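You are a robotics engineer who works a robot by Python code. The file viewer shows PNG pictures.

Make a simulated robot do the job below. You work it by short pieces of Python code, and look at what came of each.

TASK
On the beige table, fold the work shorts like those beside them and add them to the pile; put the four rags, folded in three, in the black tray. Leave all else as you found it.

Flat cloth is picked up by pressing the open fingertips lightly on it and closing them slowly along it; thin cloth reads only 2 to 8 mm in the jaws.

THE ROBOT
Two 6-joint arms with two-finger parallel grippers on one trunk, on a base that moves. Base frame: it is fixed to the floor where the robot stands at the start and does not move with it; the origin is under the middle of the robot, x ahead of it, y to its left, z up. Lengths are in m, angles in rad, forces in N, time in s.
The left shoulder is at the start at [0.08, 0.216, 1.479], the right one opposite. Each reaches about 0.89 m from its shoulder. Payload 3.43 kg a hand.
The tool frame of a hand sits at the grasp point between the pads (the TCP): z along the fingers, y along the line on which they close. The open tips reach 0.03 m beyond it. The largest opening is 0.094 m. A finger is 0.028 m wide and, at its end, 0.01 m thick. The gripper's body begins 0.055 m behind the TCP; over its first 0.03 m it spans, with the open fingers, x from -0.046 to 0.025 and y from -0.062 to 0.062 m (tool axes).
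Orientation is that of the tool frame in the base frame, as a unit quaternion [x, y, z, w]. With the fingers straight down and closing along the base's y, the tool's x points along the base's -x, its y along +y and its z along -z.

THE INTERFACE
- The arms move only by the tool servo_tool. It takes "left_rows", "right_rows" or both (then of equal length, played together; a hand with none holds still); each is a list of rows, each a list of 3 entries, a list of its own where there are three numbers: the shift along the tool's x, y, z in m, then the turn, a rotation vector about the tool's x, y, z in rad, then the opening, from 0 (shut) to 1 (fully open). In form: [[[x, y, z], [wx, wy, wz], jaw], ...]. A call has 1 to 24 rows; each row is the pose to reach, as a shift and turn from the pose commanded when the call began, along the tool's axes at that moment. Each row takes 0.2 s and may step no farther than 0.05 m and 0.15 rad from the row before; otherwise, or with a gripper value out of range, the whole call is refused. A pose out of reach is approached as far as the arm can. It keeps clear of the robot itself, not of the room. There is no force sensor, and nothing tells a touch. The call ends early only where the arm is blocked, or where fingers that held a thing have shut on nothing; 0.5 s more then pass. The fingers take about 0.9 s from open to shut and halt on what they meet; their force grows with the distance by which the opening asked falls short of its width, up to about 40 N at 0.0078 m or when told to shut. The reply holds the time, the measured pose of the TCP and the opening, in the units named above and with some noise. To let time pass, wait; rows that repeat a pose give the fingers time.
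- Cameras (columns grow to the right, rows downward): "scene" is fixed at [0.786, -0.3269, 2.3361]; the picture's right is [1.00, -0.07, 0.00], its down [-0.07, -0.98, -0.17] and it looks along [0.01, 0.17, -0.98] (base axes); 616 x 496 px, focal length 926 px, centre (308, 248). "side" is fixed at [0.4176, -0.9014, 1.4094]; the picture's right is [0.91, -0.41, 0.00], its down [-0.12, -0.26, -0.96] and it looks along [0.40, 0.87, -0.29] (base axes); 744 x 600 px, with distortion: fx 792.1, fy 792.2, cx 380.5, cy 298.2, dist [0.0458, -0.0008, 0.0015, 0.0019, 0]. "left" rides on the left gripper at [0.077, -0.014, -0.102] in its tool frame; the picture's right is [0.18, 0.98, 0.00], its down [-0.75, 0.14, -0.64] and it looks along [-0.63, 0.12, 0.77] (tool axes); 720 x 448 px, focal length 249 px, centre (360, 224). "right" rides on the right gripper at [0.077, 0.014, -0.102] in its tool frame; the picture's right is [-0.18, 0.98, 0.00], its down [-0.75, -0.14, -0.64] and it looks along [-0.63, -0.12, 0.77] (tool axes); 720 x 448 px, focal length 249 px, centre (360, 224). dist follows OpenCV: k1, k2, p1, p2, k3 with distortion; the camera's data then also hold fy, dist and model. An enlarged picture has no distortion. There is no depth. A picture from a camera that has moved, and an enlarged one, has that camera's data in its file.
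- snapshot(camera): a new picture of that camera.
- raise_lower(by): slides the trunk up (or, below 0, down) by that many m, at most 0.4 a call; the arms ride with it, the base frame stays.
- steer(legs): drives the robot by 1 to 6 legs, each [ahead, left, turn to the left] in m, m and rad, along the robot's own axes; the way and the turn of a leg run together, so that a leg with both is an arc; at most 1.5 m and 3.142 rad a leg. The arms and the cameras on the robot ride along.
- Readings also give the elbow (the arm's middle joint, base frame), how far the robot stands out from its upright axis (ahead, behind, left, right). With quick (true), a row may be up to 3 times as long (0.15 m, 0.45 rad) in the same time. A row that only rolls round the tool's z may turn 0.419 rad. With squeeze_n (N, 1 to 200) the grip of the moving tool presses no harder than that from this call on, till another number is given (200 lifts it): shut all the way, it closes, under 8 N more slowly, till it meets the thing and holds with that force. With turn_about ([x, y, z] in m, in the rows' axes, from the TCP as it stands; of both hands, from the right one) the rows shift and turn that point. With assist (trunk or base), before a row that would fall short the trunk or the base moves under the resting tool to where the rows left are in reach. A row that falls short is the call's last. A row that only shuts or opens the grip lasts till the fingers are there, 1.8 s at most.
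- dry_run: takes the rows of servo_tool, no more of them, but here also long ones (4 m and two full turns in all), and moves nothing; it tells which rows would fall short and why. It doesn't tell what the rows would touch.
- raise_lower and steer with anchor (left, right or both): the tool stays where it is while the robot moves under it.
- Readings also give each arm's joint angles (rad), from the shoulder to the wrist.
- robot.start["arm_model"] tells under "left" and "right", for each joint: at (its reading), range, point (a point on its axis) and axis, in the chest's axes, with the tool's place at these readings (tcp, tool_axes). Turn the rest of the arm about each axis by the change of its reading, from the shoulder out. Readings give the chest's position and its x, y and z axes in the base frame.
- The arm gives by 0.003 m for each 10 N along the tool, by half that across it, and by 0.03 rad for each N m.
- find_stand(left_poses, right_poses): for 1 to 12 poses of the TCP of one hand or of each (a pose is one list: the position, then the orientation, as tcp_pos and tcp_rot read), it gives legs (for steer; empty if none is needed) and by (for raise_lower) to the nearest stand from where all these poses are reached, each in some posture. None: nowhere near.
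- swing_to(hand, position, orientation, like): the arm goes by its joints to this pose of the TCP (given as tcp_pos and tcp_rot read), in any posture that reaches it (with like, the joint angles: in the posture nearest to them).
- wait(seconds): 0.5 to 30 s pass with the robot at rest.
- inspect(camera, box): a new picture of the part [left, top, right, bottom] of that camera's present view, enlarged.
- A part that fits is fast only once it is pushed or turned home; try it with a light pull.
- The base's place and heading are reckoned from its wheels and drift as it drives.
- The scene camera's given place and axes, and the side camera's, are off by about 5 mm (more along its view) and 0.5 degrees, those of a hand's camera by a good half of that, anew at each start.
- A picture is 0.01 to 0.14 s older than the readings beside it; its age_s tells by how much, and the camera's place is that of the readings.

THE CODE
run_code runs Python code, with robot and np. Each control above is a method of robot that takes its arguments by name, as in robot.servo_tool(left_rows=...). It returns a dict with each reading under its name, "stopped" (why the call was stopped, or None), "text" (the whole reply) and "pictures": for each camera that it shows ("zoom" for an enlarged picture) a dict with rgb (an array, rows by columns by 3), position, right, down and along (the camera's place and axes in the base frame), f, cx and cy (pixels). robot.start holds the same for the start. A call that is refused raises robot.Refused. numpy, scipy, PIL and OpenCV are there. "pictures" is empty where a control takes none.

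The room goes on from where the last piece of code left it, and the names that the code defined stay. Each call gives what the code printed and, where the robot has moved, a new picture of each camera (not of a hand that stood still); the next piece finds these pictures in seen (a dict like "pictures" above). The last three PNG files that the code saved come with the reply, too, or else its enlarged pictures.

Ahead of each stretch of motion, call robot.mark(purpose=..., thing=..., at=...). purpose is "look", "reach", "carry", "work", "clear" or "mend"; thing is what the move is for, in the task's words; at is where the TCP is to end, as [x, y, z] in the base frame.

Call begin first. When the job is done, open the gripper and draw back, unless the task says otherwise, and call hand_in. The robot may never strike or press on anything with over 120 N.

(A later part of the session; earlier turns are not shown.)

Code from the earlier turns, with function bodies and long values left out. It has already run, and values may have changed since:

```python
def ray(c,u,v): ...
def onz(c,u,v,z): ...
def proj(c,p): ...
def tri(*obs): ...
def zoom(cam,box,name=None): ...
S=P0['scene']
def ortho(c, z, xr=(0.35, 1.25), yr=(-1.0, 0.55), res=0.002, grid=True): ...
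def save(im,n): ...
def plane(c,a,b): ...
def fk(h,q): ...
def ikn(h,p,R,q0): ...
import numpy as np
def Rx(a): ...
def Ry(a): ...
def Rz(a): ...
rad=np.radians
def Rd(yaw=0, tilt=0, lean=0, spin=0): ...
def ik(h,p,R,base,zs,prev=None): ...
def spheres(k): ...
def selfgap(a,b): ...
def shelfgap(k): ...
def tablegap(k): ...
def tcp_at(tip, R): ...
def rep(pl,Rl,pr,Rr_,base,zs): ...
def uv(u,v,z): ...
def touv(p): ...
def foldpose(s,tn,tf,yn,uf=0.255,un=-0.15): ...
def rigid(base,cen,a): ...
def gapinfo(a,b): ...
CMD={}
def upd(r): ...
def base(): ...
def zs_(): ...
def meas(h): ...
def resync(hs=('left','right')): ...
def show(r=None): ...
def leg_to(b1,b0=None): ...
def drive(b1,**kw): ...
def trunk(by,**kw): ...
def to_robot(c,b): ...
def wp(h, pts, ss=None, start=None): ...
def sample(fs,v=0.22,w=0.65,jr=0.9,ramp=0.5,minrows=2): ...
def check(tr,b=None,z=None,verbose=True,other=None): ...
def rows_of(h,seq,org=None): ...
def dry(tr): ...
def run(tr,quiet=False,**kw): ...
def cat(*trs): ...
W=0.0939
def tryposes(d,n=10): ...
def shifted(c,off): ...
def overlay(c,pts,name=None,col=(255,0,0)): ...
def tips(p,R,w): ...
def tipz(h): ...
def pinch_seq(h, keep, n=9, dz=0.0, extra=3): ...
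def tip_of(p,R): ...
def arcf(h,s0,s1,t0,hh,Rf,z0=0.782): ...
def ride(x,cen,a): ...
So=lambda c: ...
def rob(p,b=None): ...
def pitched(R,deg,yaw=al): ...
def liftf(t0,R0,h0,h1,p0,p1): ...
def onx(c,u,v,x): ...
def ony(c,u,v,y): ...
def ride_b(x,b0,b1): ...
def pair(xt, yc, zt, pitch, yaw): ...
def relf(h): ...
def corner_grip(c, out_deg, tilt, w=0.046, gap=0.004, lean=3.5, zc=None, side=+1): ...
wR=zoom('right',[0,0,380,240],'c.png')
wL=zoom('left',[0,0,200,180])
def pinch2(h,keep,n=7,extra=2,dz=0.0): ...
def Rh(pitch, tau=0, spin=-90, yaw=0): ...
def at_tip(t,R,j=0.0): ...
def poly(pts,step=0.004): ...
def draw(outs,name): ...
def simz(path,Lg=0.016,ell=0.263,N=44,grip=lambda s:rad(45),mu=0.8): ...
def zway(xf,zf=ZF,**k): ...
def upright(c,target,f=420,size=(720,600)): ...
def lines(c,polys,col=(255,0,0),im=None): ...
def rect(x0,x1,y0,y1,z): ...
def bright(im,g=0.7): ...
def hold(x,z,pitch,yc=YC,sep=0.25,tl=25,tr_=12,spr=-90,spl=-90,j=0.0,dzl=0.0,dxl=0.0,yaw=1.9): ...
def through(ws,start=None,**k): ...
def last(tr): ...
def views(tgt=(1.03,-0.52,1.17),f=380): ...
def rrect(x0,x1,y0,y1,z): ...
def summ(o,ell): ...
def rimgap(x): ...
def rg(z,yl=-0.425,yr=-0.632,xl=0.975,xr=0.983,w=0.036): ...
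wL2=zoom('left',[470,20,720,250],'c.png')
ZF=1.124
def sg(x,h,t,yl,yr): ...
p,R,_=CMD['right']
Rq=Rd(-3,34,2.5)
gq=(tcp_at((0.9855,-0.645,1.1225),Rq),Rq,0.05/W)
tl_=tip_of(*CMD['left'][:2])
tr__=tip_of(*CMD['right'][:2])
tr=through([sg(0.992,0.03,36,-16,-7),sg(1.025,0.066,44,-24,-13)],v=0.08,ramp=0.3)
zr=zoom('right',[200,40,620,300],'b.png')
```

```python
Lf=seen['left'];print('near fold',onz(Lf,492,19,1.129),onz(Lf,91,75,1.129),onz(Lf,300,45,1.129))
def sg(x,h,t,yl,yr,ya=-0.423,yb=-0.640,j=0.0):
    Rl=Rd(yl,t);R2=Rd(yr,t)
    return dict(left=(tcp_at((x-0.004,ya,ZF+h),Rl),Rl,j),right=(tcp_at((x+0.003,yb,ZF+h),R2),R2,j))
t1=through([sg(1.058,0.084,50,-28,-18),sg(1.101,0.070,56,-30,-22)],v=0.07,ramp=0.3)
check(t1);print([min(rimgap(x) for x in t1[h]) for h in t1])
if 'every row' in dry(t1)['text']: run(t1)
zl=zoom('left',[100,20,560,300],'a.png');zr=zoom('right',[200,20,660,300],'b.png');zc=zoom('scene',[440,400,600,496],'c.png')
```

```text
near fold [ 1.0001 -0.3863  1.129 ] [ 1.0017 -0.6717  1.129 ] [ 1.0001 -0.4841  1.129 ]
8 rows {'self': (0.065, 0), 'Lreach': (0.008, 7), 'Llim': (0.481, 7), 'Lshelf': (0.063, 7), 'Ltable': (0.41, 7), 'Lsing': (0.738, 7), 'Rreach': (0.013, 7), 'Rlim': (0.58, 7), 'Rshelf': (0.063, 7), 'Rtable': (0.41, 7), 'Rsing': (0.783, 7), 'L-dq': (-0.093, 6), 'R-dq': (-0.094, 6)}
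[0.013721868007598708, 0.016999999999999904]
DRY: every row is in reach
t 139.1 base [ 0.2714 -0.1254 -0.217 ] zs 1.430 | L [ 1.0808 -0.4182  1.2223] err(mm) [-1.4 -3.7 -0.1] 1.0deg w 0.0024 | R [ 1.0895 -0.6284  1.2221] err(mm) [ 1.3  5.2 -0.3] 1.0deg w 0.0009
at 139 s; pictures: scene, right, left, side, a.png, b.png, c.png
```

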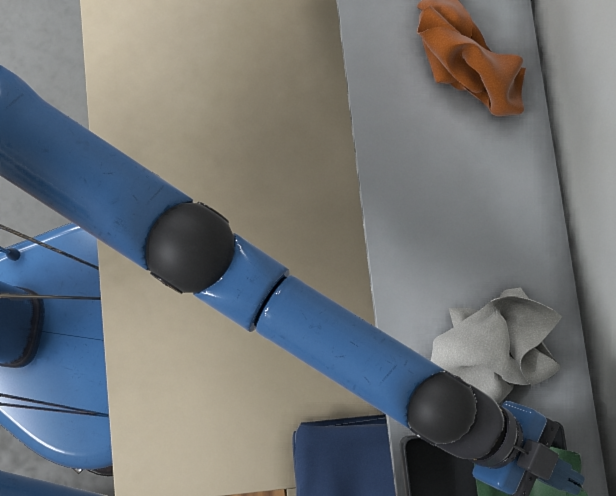

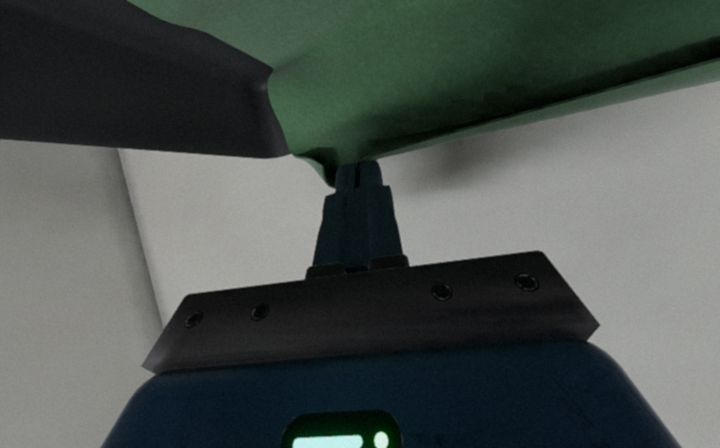

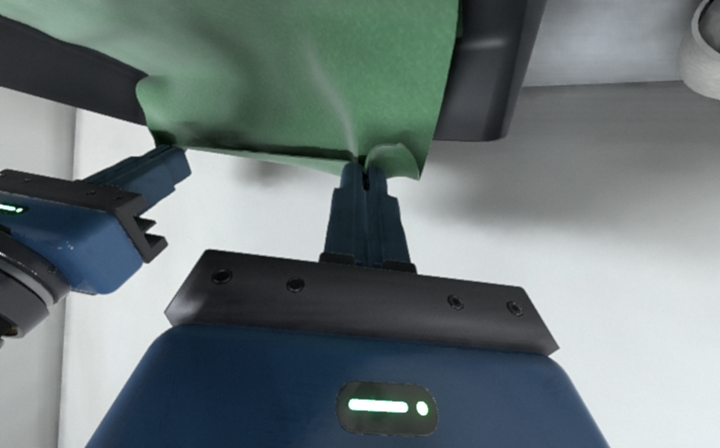

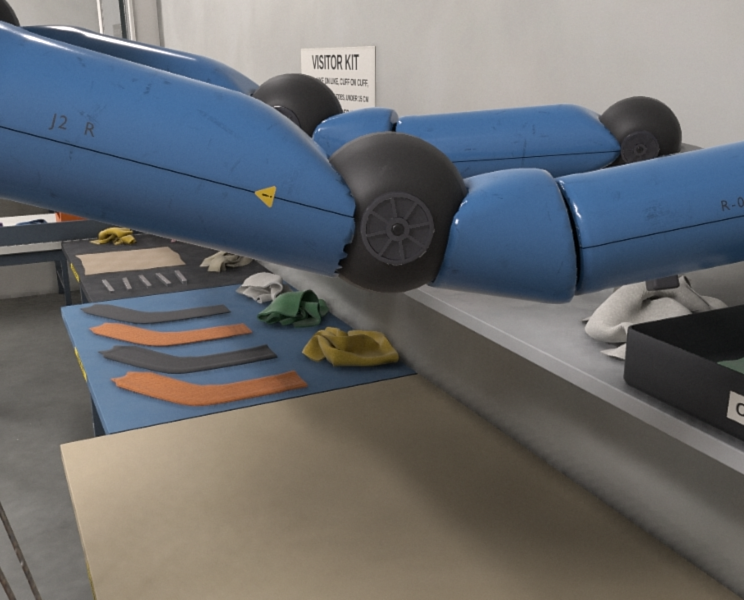

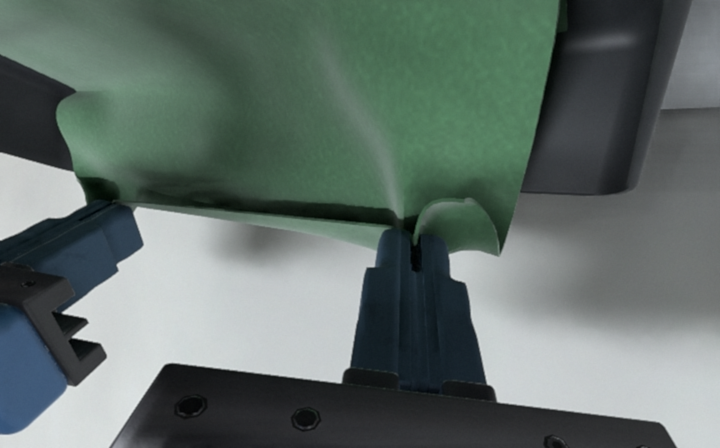

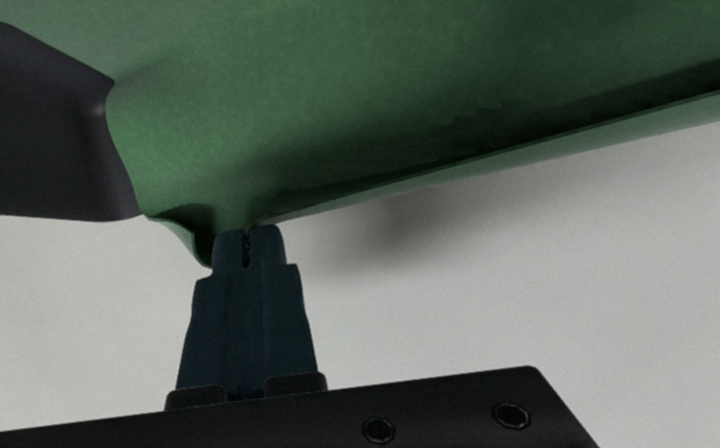

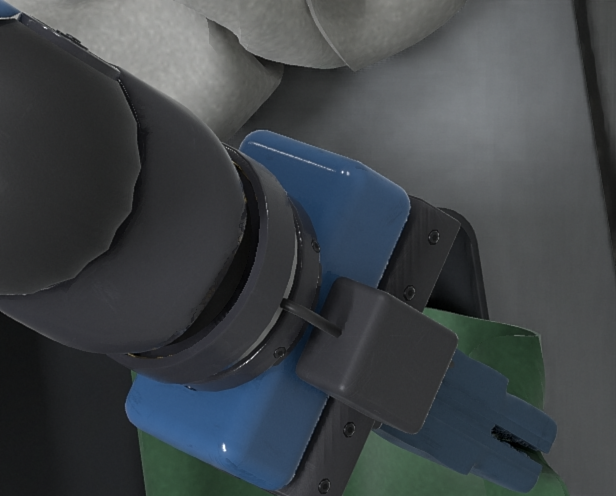

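```python
Y=dict(ya=-0.431,yb=-0.634)
t2=through([sg(1.085,0.062,53,-28,-20,**Y),sg(1.05,0.04,45,-20,-12,**Y),sg(1.02,0.022,38,-15,-8,**Y)],v=0.06,ramp=0.3)
check(t2);print([min(rimgap(x) for x in t2[h]) for h in t2])
if 'every row' in dry(t2)['text']: run(t2)
zl=zoom('left',[100,20,560,300],'a.png');zr=zoom('right',[200,20,660,300],'b.png');zc=zoom('scene',[440,400,600,496],'c.png')
```

```text
9 rows {'self': (0.076, 8), 'Lreach': (0.002, 8), 'Llim': (0.335, 8), 'Lshelf': (0.028, 8), 'Ltable': (0.408, 8), 'Lsing': (0.753, 0), 'Rreach': (0.016, 0), 'Rlim': (0.622, 0), 'Rshelf': (0.028, 8), 'Rtable': (0.408, 8), 'Rsing': (0.819, 0), 'L-dq': (-0.065, 3), 'R-dq': (-0.069, 1)}
[0.011609415090359369, 0.011104454068013192]
DRY: every row is in reach
t 141.7 base [ 0.2713 -0.1253 -0.217 ] zs 1.429 | L [ 1.0072 -0.4303  1.1782] err(mm) [-1.6 -1.2 -0.1] 0.6deg w 0.0024 | R [ 1.0167 -0.6312  1.1778] err(mm) [ 1.1  1.8 -0.5] 0.1deg w 0.0009
at 142 s; pictures: scene, right, left, side, a.png, b.png, c.png
```

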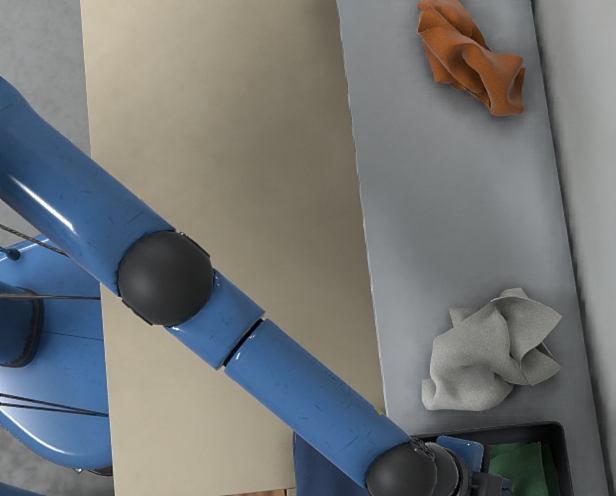

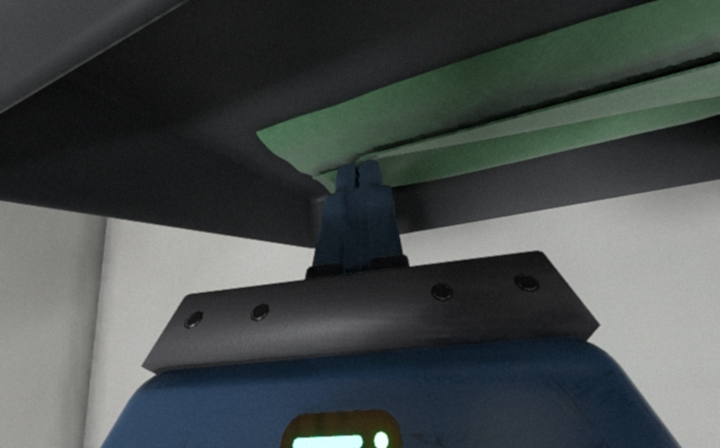

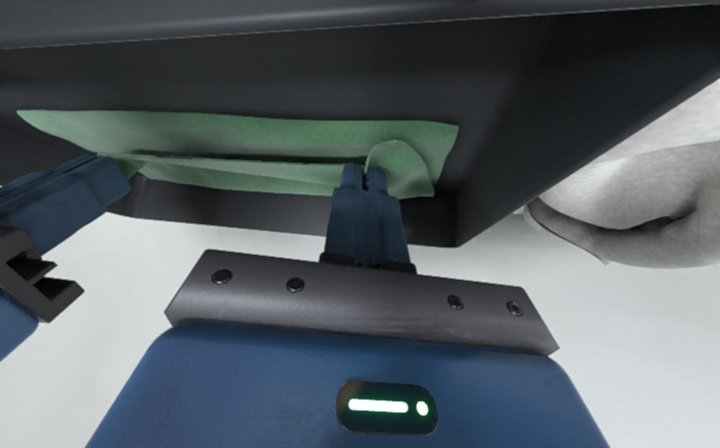

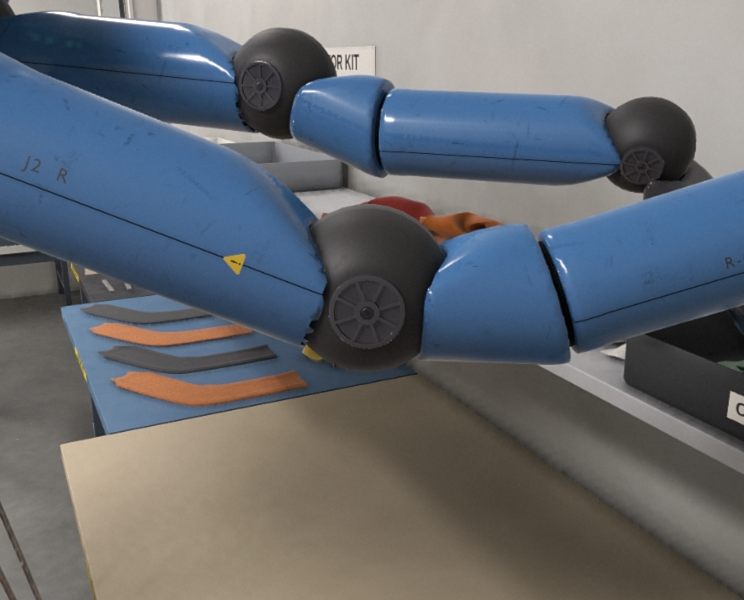

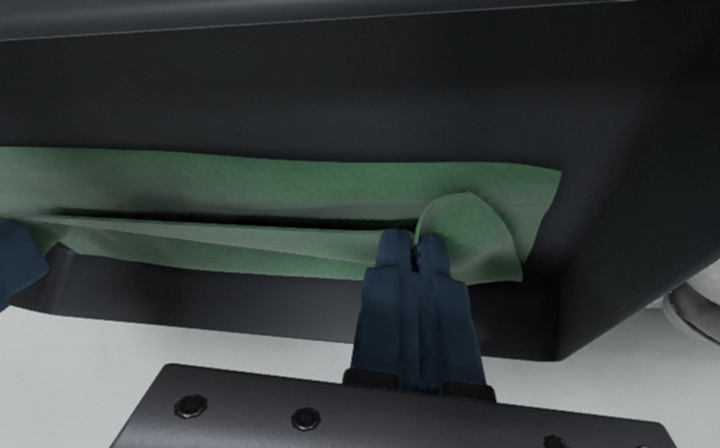

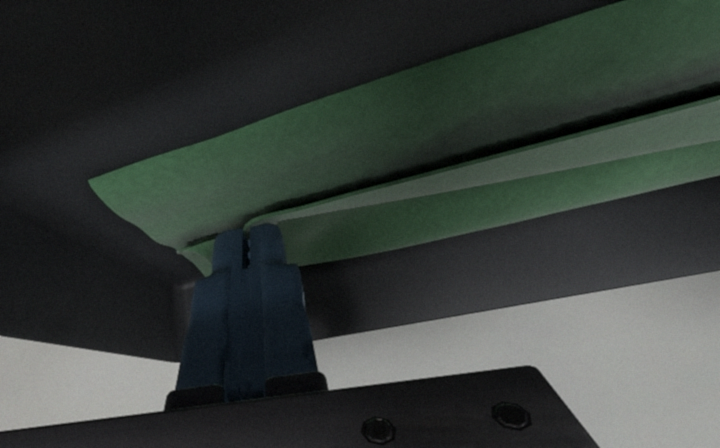

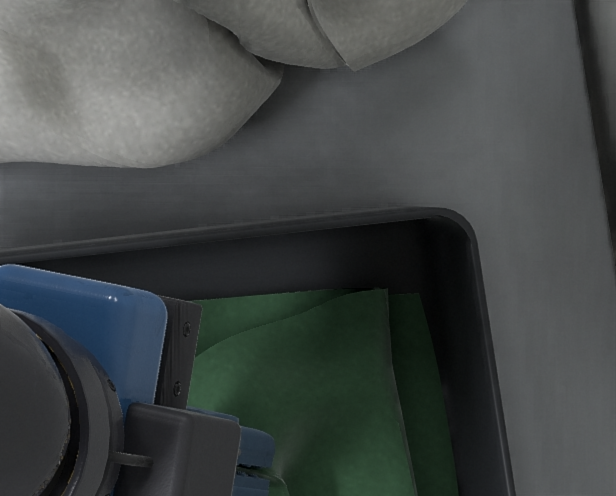

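```python
robot.mark(purpose='clear',thing='green rag',at=[0.95,-0.42,1.28])
t3=through([sg(1.012,0.018,36,-15,-8,ya=-0.433,yb=-0.632),sg(1.010,0.019,36,-15,-8,ya=-0.422,yb=-0.645,j=0.3),sg(1.0,0.05,37,-15,-8,ya=-0.420,yb=-0.648,j=0.34),sg(0.97,0.13,40,-12,-6,ya=-0.42,yb=-0.645,j=0.4)],v=0.1,jr=0.45,ramp=0.3)
check(t3);print([min(rimgap(x) for x in t3[h]) for h in t3])
if 'every row' in dry(t3)['text']: run(t3)
def traylook(z=1.133):
    l=robot.snapshot(camera='left')['pictures']['left'];r=robot.snapshot(camera='right')['pictures']['right']
    save(bright(ortho(l,z,xr=(0.88,1.14),yr=(-0.74,-0.34),res=0.0006)),'a.png');save(bright(ortho(r,z,xr=(0.88,1.14),yr=(-0.74,-0.34),res=0.0006)),'b.png')
    return l,r,zoom('scene',[440,400,600,496],'c.png')
l,r,zc=traylook()
```

```text
12 rows {'self': (0.071, 0), 'Lreach': (0.001, 0), 'Llim': (0.267, 0), 'Lshelf': (0.024, 0), 'Ltable': (0.409, 2), 'Lsing': (1.058, 0), 'Rreach': (0.033, 3), 'Rlim': (0.419, 11), 'Rshelf': (0.024, 0), 'Rtable': (0.409, 1), 'Rsing': (1.281, 3), 'L-dq': (-0.106, 1), 'R-dq': (-0.066, 5)}
[0.009487819643271559, 0.02419947734061024]
DRY: left hand would fall short: row 1 (row 1: the arm is stretched; short by 0.007 m and 0.035 rad; another posture of the arm reaches the last pose; with assist the robot looks for a place from which the rows are in reach)
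at 142 s; pictures: scene, side, a.png, b.png, c.png
```

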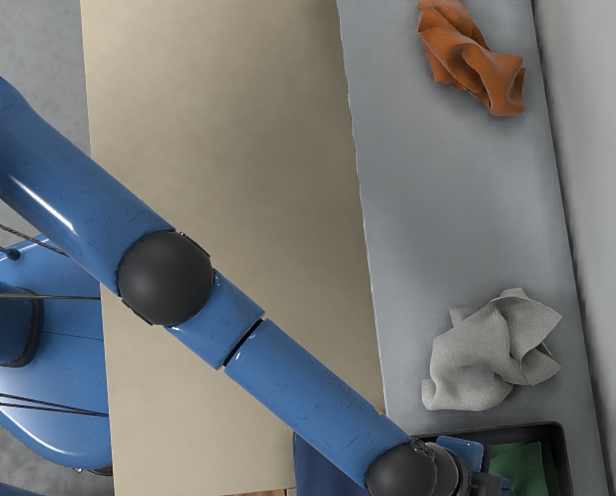

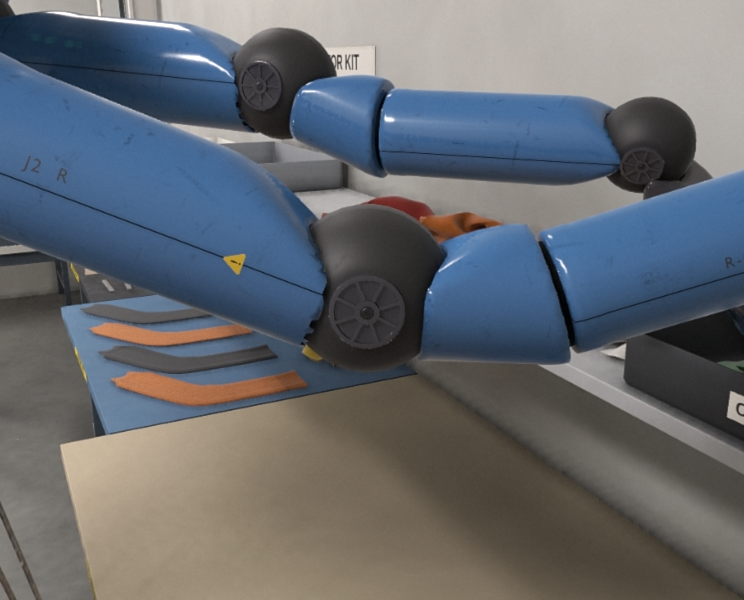

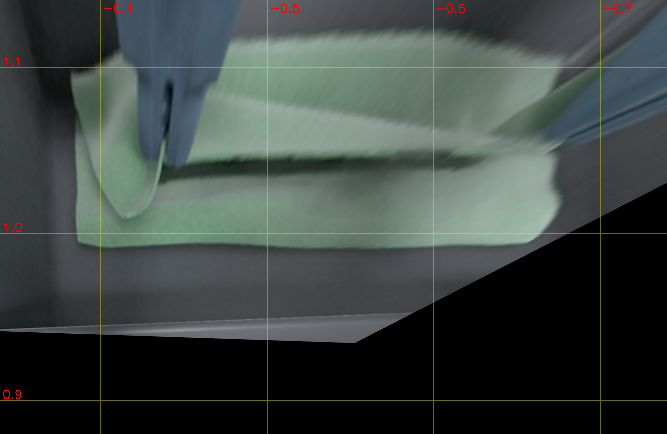

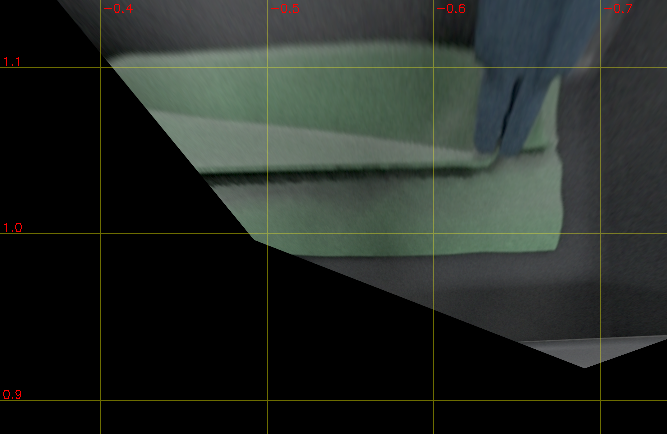

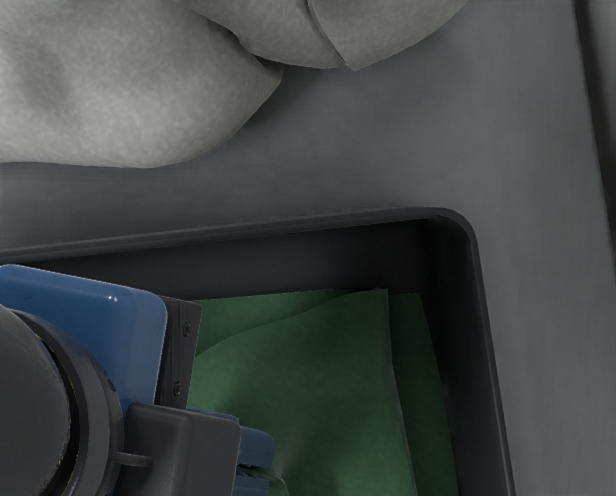

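```python
t3=through([sg(1.011,0.020,39,-17,-8,ya=-0.432,yb=-0.632),sg(1.009,0.021,39,-17,-8,ya=-0.422,yb=-0.645,j=0.3),sg(1.0,0.05,39,-16,-8,ya=-0.420,yb=-0.648,j=0.34),sg(0.97,0.13,40,-12,-6,ya=-0.42,yb=-0.645,j=0.4)],v=0.1,jr=0.45,ramp=0.3)
check(t3);print([min(rimgap(x) for x in t3[h]) for h in t3])
if 'every row' in dry(t3)['text']: run(t3)
l,r,zc=traylook()
```

```text
12 rows {'self': (0.074, 0), 'Lreach': (0.01, 0), 'Llim': (0.476, 11), 'Lshelf': (0.027, 3), 'Ltable': (0.404, 3), 'Lsing': (1.134, 0), 'Rreach': (0.042, 4), 'Rlim': (0.419, 11), 'Rshelf': (0.027, 2), 'Rtable': (0.404, 2), 'Rsing': (1.268, 4), 'L-dq': (-0.068, 5), 'R-dq': (-0.052, 6)}
[0.009666966657489777, 0.02450493573645549]
DRY: every row is in reach
t 144.8 base [ 0.2714 -0.1254 -0.217 ] zs 1.429 | L [ 0.9574 -0.4181  1.285 ] err(mm) [-0.2  0.1 -1. ] 0.2deg w 0.0363 | R [ 0.9649 -0.6441  1.285 ] err(mm) [ 0.4  0.  -1. ] 0.2deg w 0.0369
at 145 s; pictures: scene, right, left, side, a.png, b.png, c.png
```

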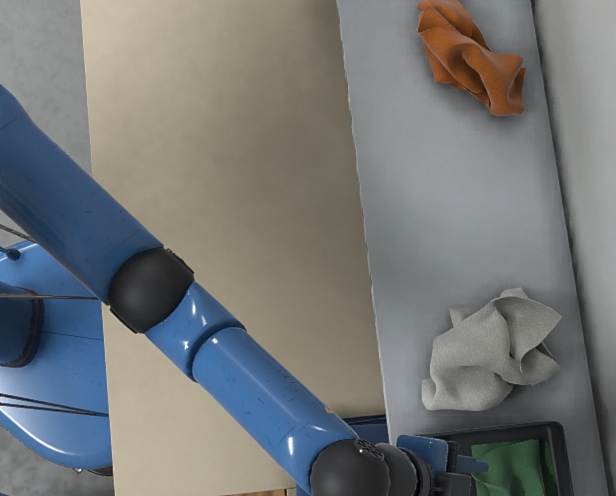

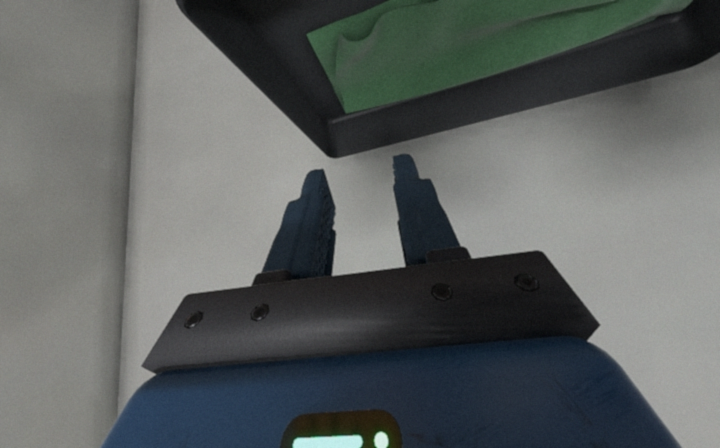

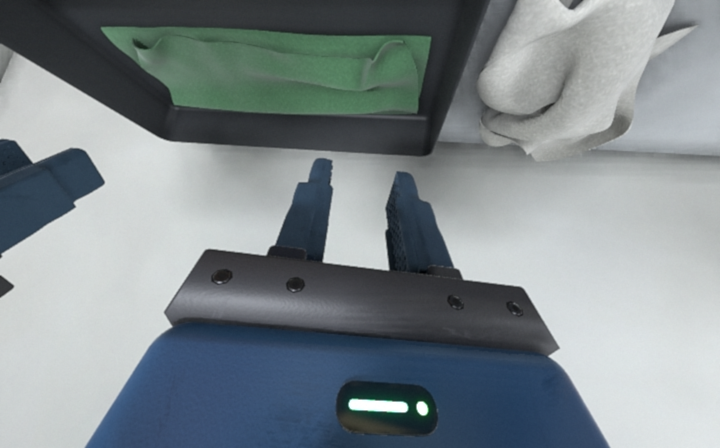

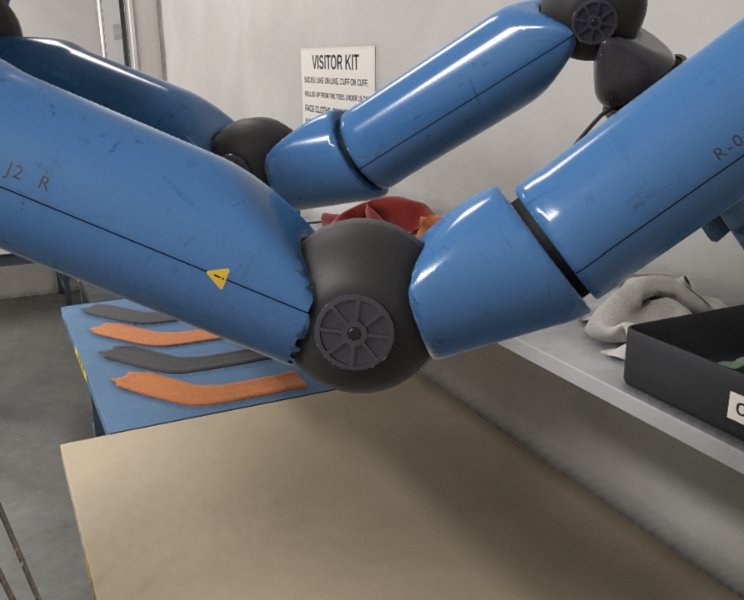

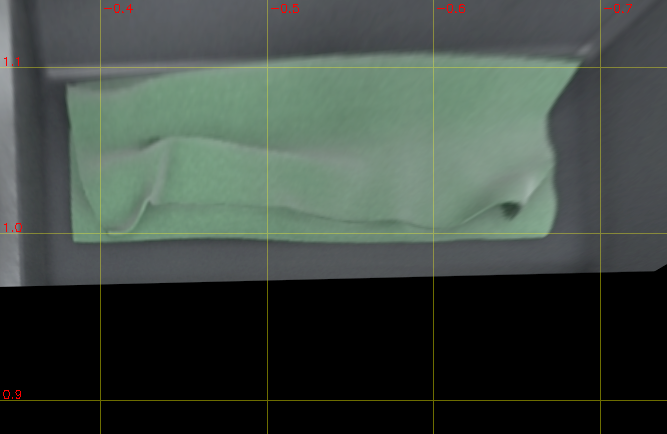

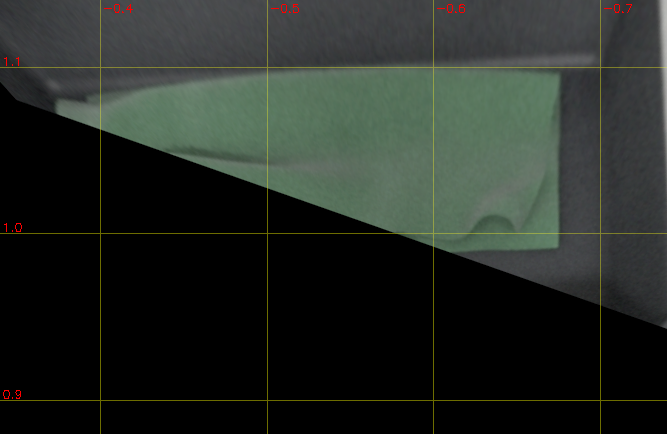

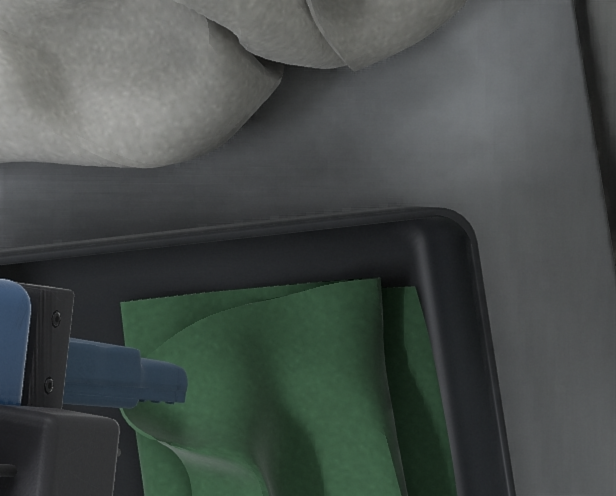

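```python
wL3=zoom('left',[470,0,720,170]);wD=zoom('side',[570,255,744,375]);wS=zoom('scene',[412,280,572,420])
save(wL3['rgb'],'a.png');save(wD['rgb'],'b.png');save(wL['rgb'],'c.png')
```

```text
at 145 s; pictures: a.png, b.png, c.png
```

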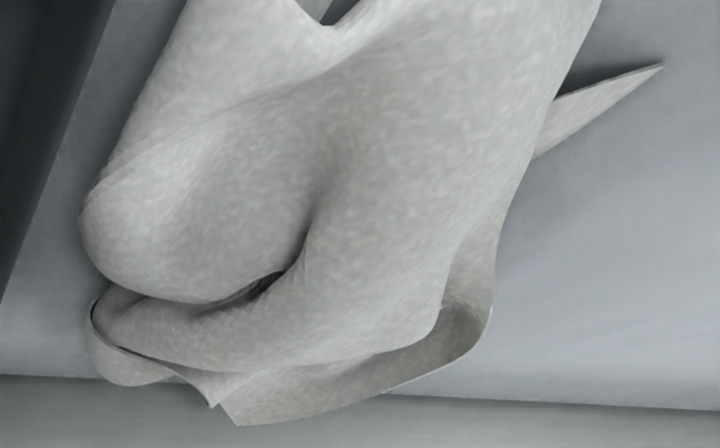

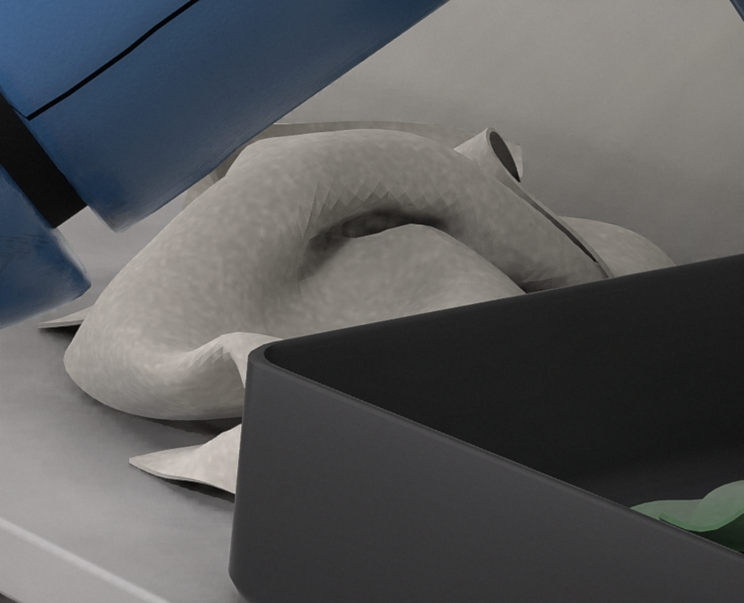

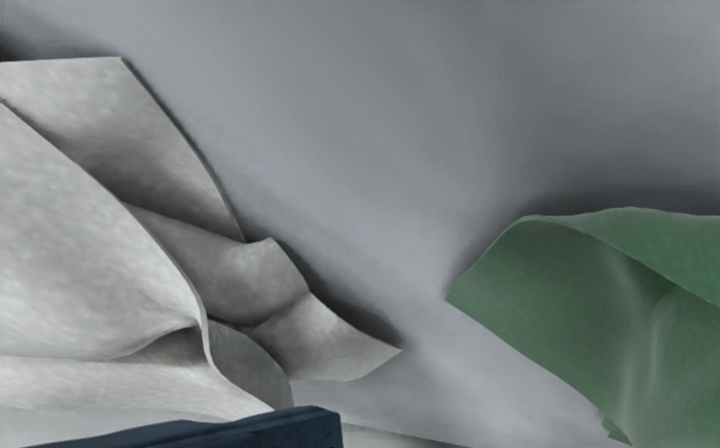

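```python
print(tri((wR,281,22),(wL,121,57)),tri((wL3,661,66),(So(wD),38,326)),tri((wR,281,22),(wL3,661,66),(wL,121,57)))
save(wS['rgb'],'a.png')
for h in CMD:
    p,R=meas(h);print(h,proj(So(seen['scene']),p-0.205*R[:,2]))
# top layer's edge: scene line against the left camera's line
n1,k1=plane(So(S),(437,338),(493,300))
for px in ((0,100),(70,155),(130,205),(180,275)):
    o,d=ray(wL,*px);print(o+d*(k1-n1@o)/(n1@d))
```

```text
(array([ 0.9906, -0.2098,  1.1152]), [0.003, 0.003]) (array([ 0.9921, -0.2043,  1.1196]), [0.001, 0.001]) (array([ 0.9881, -0.2058,  1.1201]), [0.0041, 0.0022, 0.0024])
left [350.4803 475.7396]
right [378.5251 749.1589]
[ 0.9989 -0.2293  1.1341]
[ 1.0096 -0.2232  1.1357]
[ 1.0203 -0.2171  1.138 ]
[ 1.0332 -0.2097  1.1474]
at 145 s; pictures: a.png
```

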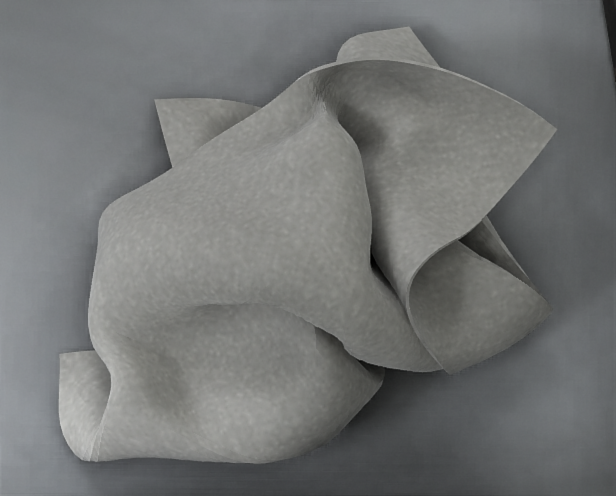

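```python
Z=So(wS)
print('W3',tri((Z,556,130),(wL3,237,425)),tri((Z,556,130),(So(wD),519,146)),tri((Z,556,130),(wL2,386,421)))
def curve_pts(c1,pts1,c2,poly2):
    # for pixels in c1, the nearest-ray match on a polyline in c2
    P2=poly(poly2,1.0);out=[]
    for u,v in pts1:
        best=min((tri((c1,u,v),(c2,a,b)) for a,b in P2[::2]),key=lambda t:t[1][0]);out.append(np.r_[best[0],best[1][0]])
    return np.array(out)
print(curve_pts(Z,[(510,100),(450,72),(380,60),(320,68)],wL3,[(237,425),(300,420),(385,393),(450,365),(485,335),(492,305)]))
print('W5',tri((Z,410,27),(wR,540,245)),tri((Z,410,27),(wL,402,349)))
print('W2',tri((Z,60,353),(wL2,580,42)),tri((Z,60,353),(So(wD),130,461)))
print('arch',tri((Z,412,275),(So(wD),490,130)))
```

```text
W3 (array([ 1.1227, -0.2329,  1.1625]), [0.0014, 0.0014]) (array([ 1.1245, -0.2346,  1.1615]), [0.0009, 0.0009]) (array([ 1.1246, -0.2357,  1.1627]), [0.002, 0.002])
[[ 1.1073 -0.2227  1.1669  0.0001]
 [ 1.0866 -0.2112  1.1685  0.0001]
 [ 1.0617 -0.2051  1.1698  0.0001]
 [ 1.0402 -0.2065  1.1691  0.0001]]
W5 (array([ 1.0854, -0.1892,  1.1198]), [0.0009, 0.0009]) (array([ 1.0858, -0.1882,  1.121 ]), [0.0004, 0.0004])
W2 (array([ 0.9434, -0.2991,  1.1237]), [0.0, 0.0]) (array([ 0.9445, -0.2997,  1.1214]), [0.001, 0.001])
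arch (array([ 1.0621, -0.2837,  1.1851]), [0.0015, 0.0015])
at 145 s; pictures: none, as the robot has not moved
```

```python
ZS=1.1215
W1=np.array([0.990,-0.206,1.12])
gW=corner_grip(W1,119,24,w=0.036,gap=0.003,lean=3.5,zc=ZS-0.0025,side=1)
nW=np.array([np.cos(rad(119)),np.sin(rad(119)),0])
pre=(gW[0]+nW*0.035+[0,0,0.05],gW[1],gW[2])
robot.mark(purpose='reach',thing='white rag',at=[float(a) for a in gW[0]])
tr=sample(dict(left=wp('left',[((0.955,-0.27,1.275),Rd(8,34),0.39),pre])),v=0.22);check(tr);check(dict(left=[gW]))
if 'every row' in dry(tr)['text']: run(tr)
za=zoom('left',[200,20,480,195],'a.png')
```

```text
10 rows {'self': (0.106, 0), 'Lreach': (0.059, 0), 'Llim': (0.069, 6), 'Lshelf': (0.05, 9), 'Ltable': (0.393, 9), 'Lsing': (1.563, 0), 'L-dq': (-0.102, 2)}
1 rows {'self': (0.274, 0), 'Lreach': (0.067, 0), 'Llim': (0.268, 0), 'Lshelf': (0.0, 0), 'Ltable': (0.4, 0), 'Lsing': (1.739, 0)}
DRY: every row is in reach
t 147.3 base [ 0.2714 -0.1254 -0.217 ] zs 1.429 | L [ 0.9786 -0.1864  1.2011] err(mm) [-1.2  0.1 -0.9] 0.4deg w 0.0363 | R [ 0.9648 -0.6441  1.2848] err(mm) [ 0.3  0.  -1.2] 0.2deg w 0.0369
at 147 s; pictures: scene, left, side, a.png
```

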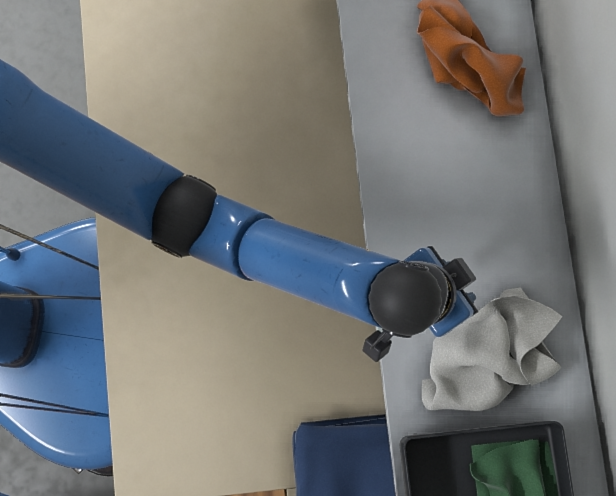

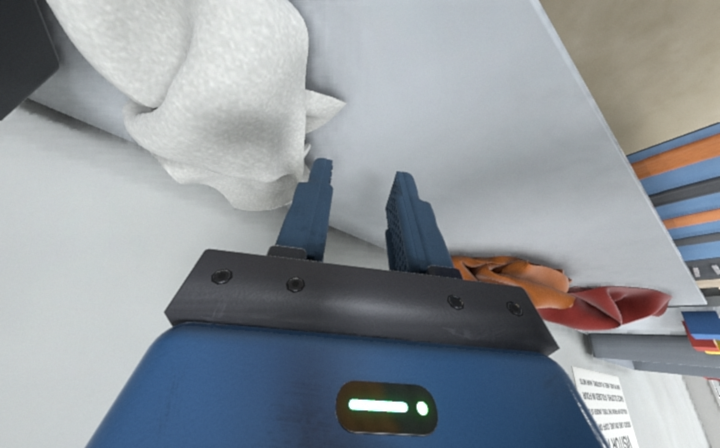

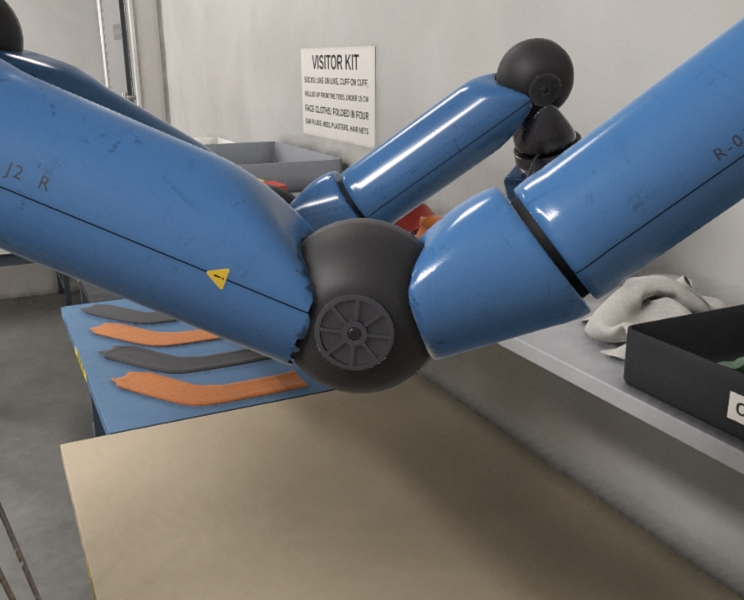

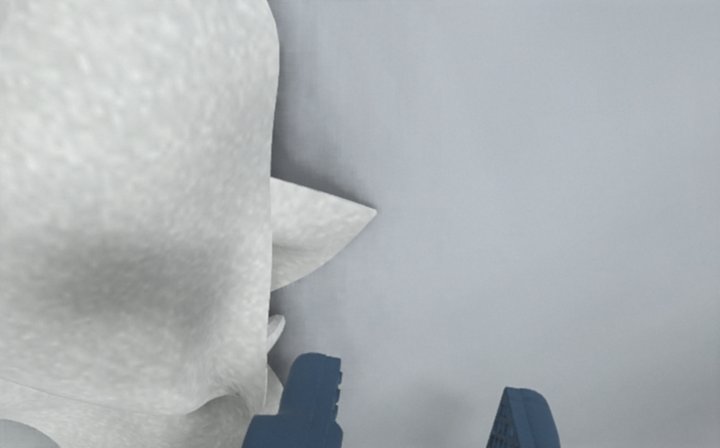

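```python
t_=tri((za,376,211),(Z,155,99));print(t_,onz(za,376,211,1.1205))
W1=onz(za,376,211,1.1205)
gW=corner_grip(W1+Rz(rad(29))@np.array([0.002,0,0]),119,24,w=0.036,gap=0.003,lean=3.5,zc=ZS-0.002,side=1)
tr=sample(dict(left=wp('left',[(gW[0]+nW*0.027+[0,0,0.011],None,None),(gW[0]+nW*0.002+[0,0,0.008],None,None),gW])),v=0.06,ramp=0.3)
run(tr);print(tipz('left'))
za=zoom('left',[240,80,480,230],'a.png')
```

```text
(array([ 0.9865, -0.2071,  1.125 ]), [0.0019, 0.0019]) [ 0.9891 -0.2039  1.1205]
t 149.3 base [ 0.2714 -0.1254 -0.217 ] zs 1.429 | L [ 0.9963 -0.2136  1.1543] err(mm) [-1.3  0.4  1.8] 0.3deg w 0.0360 | R [ 0.964  -0.6436  1.2856] err(mm) [-0.5  0.5 -0.4] 0.2deg w 0.0369
1.121254533005204
at 149 s; pictures: scene, left, side, a.png
```

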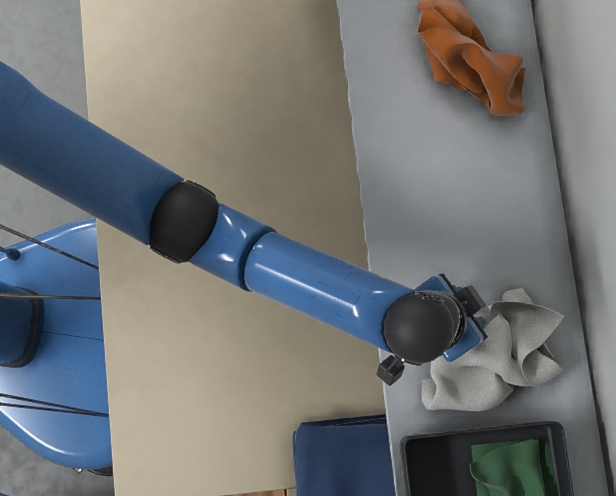

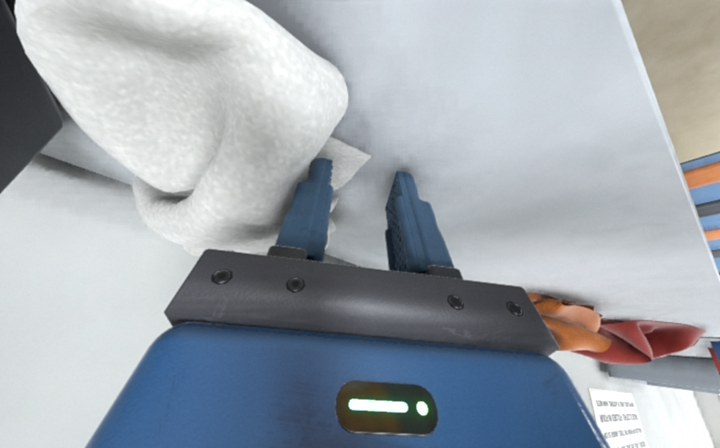

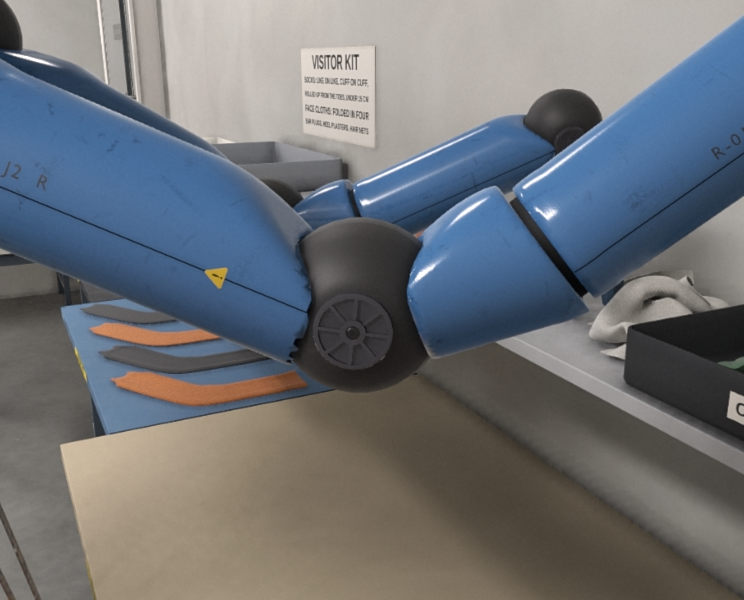

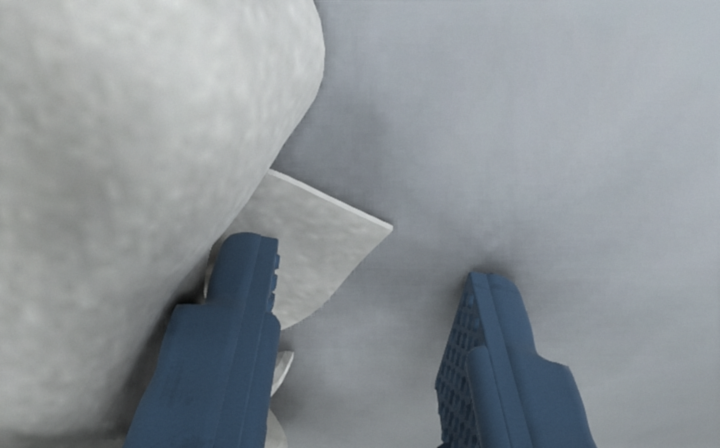

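```python
run(dict(left=pinch2('left',-1,n=8)))
za=zoom('left',[240,80,480,230],'a.png')
```

```text
t 151.3 base [ 0.2713 -0.1253 -0.217 ] zs 1.429 | L [ 1.004  -0.2283  1.1543] err(mm) [-1.6  0.1  1.4] 0.4deg w 0.0018 | R [ 0.9642 -0.6439  1.2859] err(mm) [-0.3  0.2 -0.1] 0.2deg w 0.0369
at 151 s; pictures: scene, left, side, a.png
```

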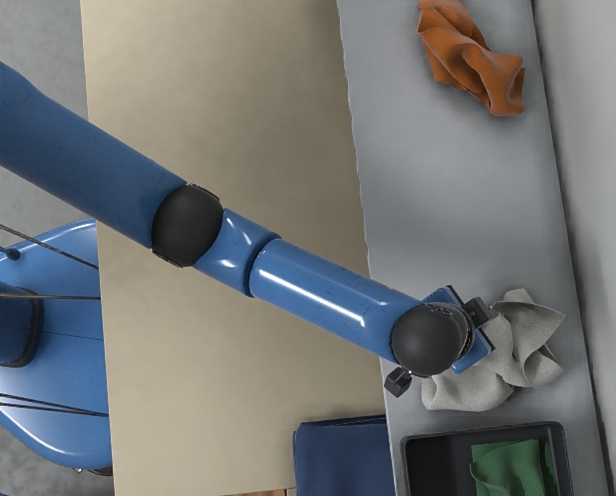

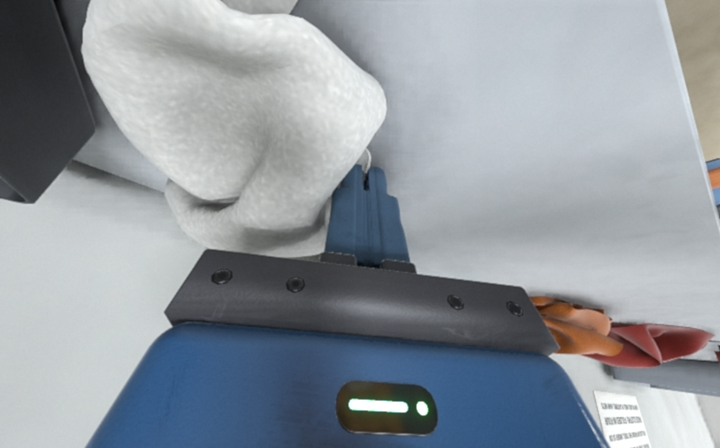

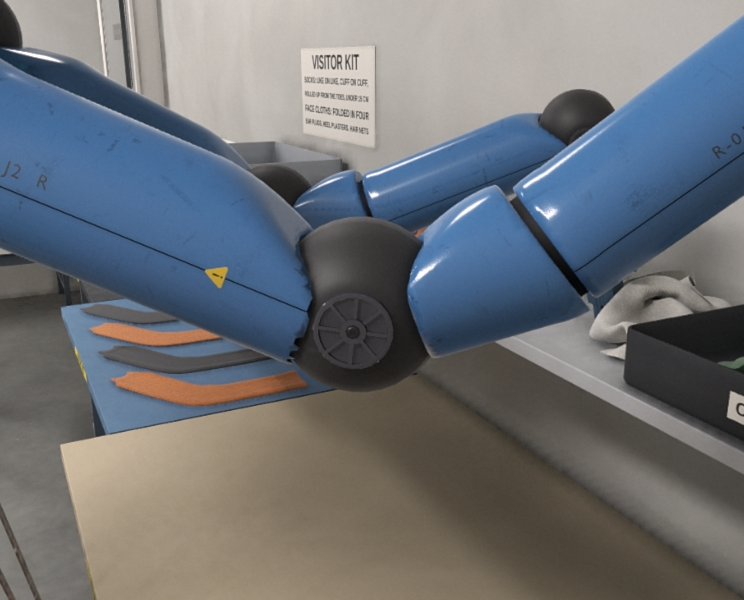

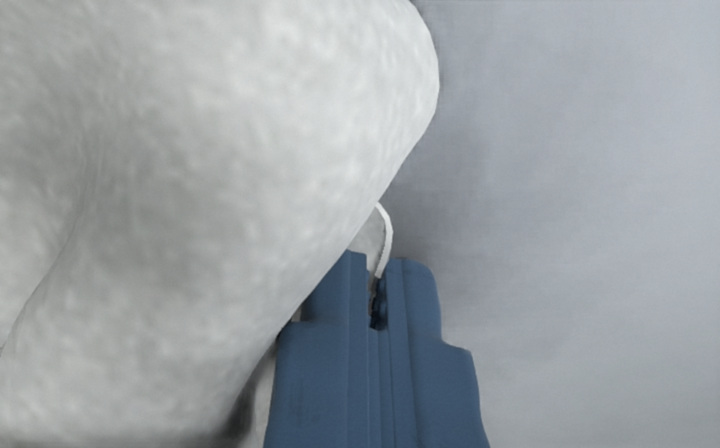

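```python
robot.mark(purpose='carry',thing='white rag',at=[0.97,-0.04,1.57])
p=CMD['left'][0]
hangL=at_tip((0.995,-0.04,1.56),Rh(62,15))
RK=Rd(55,78);park=(np.array([0.84,-0.31,1.275]),RK,0.7)
tr=sample(dict(left=wp('left',[(p+[-0.012,0.04,0.035],Rd(25,30),0),at_tip((0.99,-0.09,1.32),Rd(5,48,spin=-30)),hangL],ss=[0.13,0.5,1]),
               right=wp('right',[((0.91,-0.55,1.30),Rd(15,55),0.5),park],ss=[0.45,1])),v=0.2,ramp=0.7)
check(tr)
if 'every row' in dry(tr)['text']: run(tr)
```

```text
21 rows {'self': (0.266, 0), 'Lreach': (0.06, 0), 'Llim': (-0.006, 20), 'Lshelf': (0.006, 0), 'Ltable': (0.361, 6), 'Lsing': (1.718, 0), 'Rreach': (0.089, 0), 'Rlim': (0.362, 7), 'Rshelf': (0.131, 20), 'Rtable': (0.283, 20), 'Rsing': (1.494, 20), 'L-dq': (-0.165, 4), 'R-dq': (-0.076, 2)}
DRY: every row is in reach
t 156.2 base [ 0.2714 -0.1254 -0.217 ] zs 1.429 | L [ 0.9683 -0.0323  1.5726] err(mm) [-1.1 -0.1 -1. ] 0.5deg w 0.0018 | R [ 0.8412 -0.3102  1.2733] err(mm) [ 1.2 -0.2 -1.7] 0.3deg w 0.0660
at 156 s; pictures: scene, right, left, side
```

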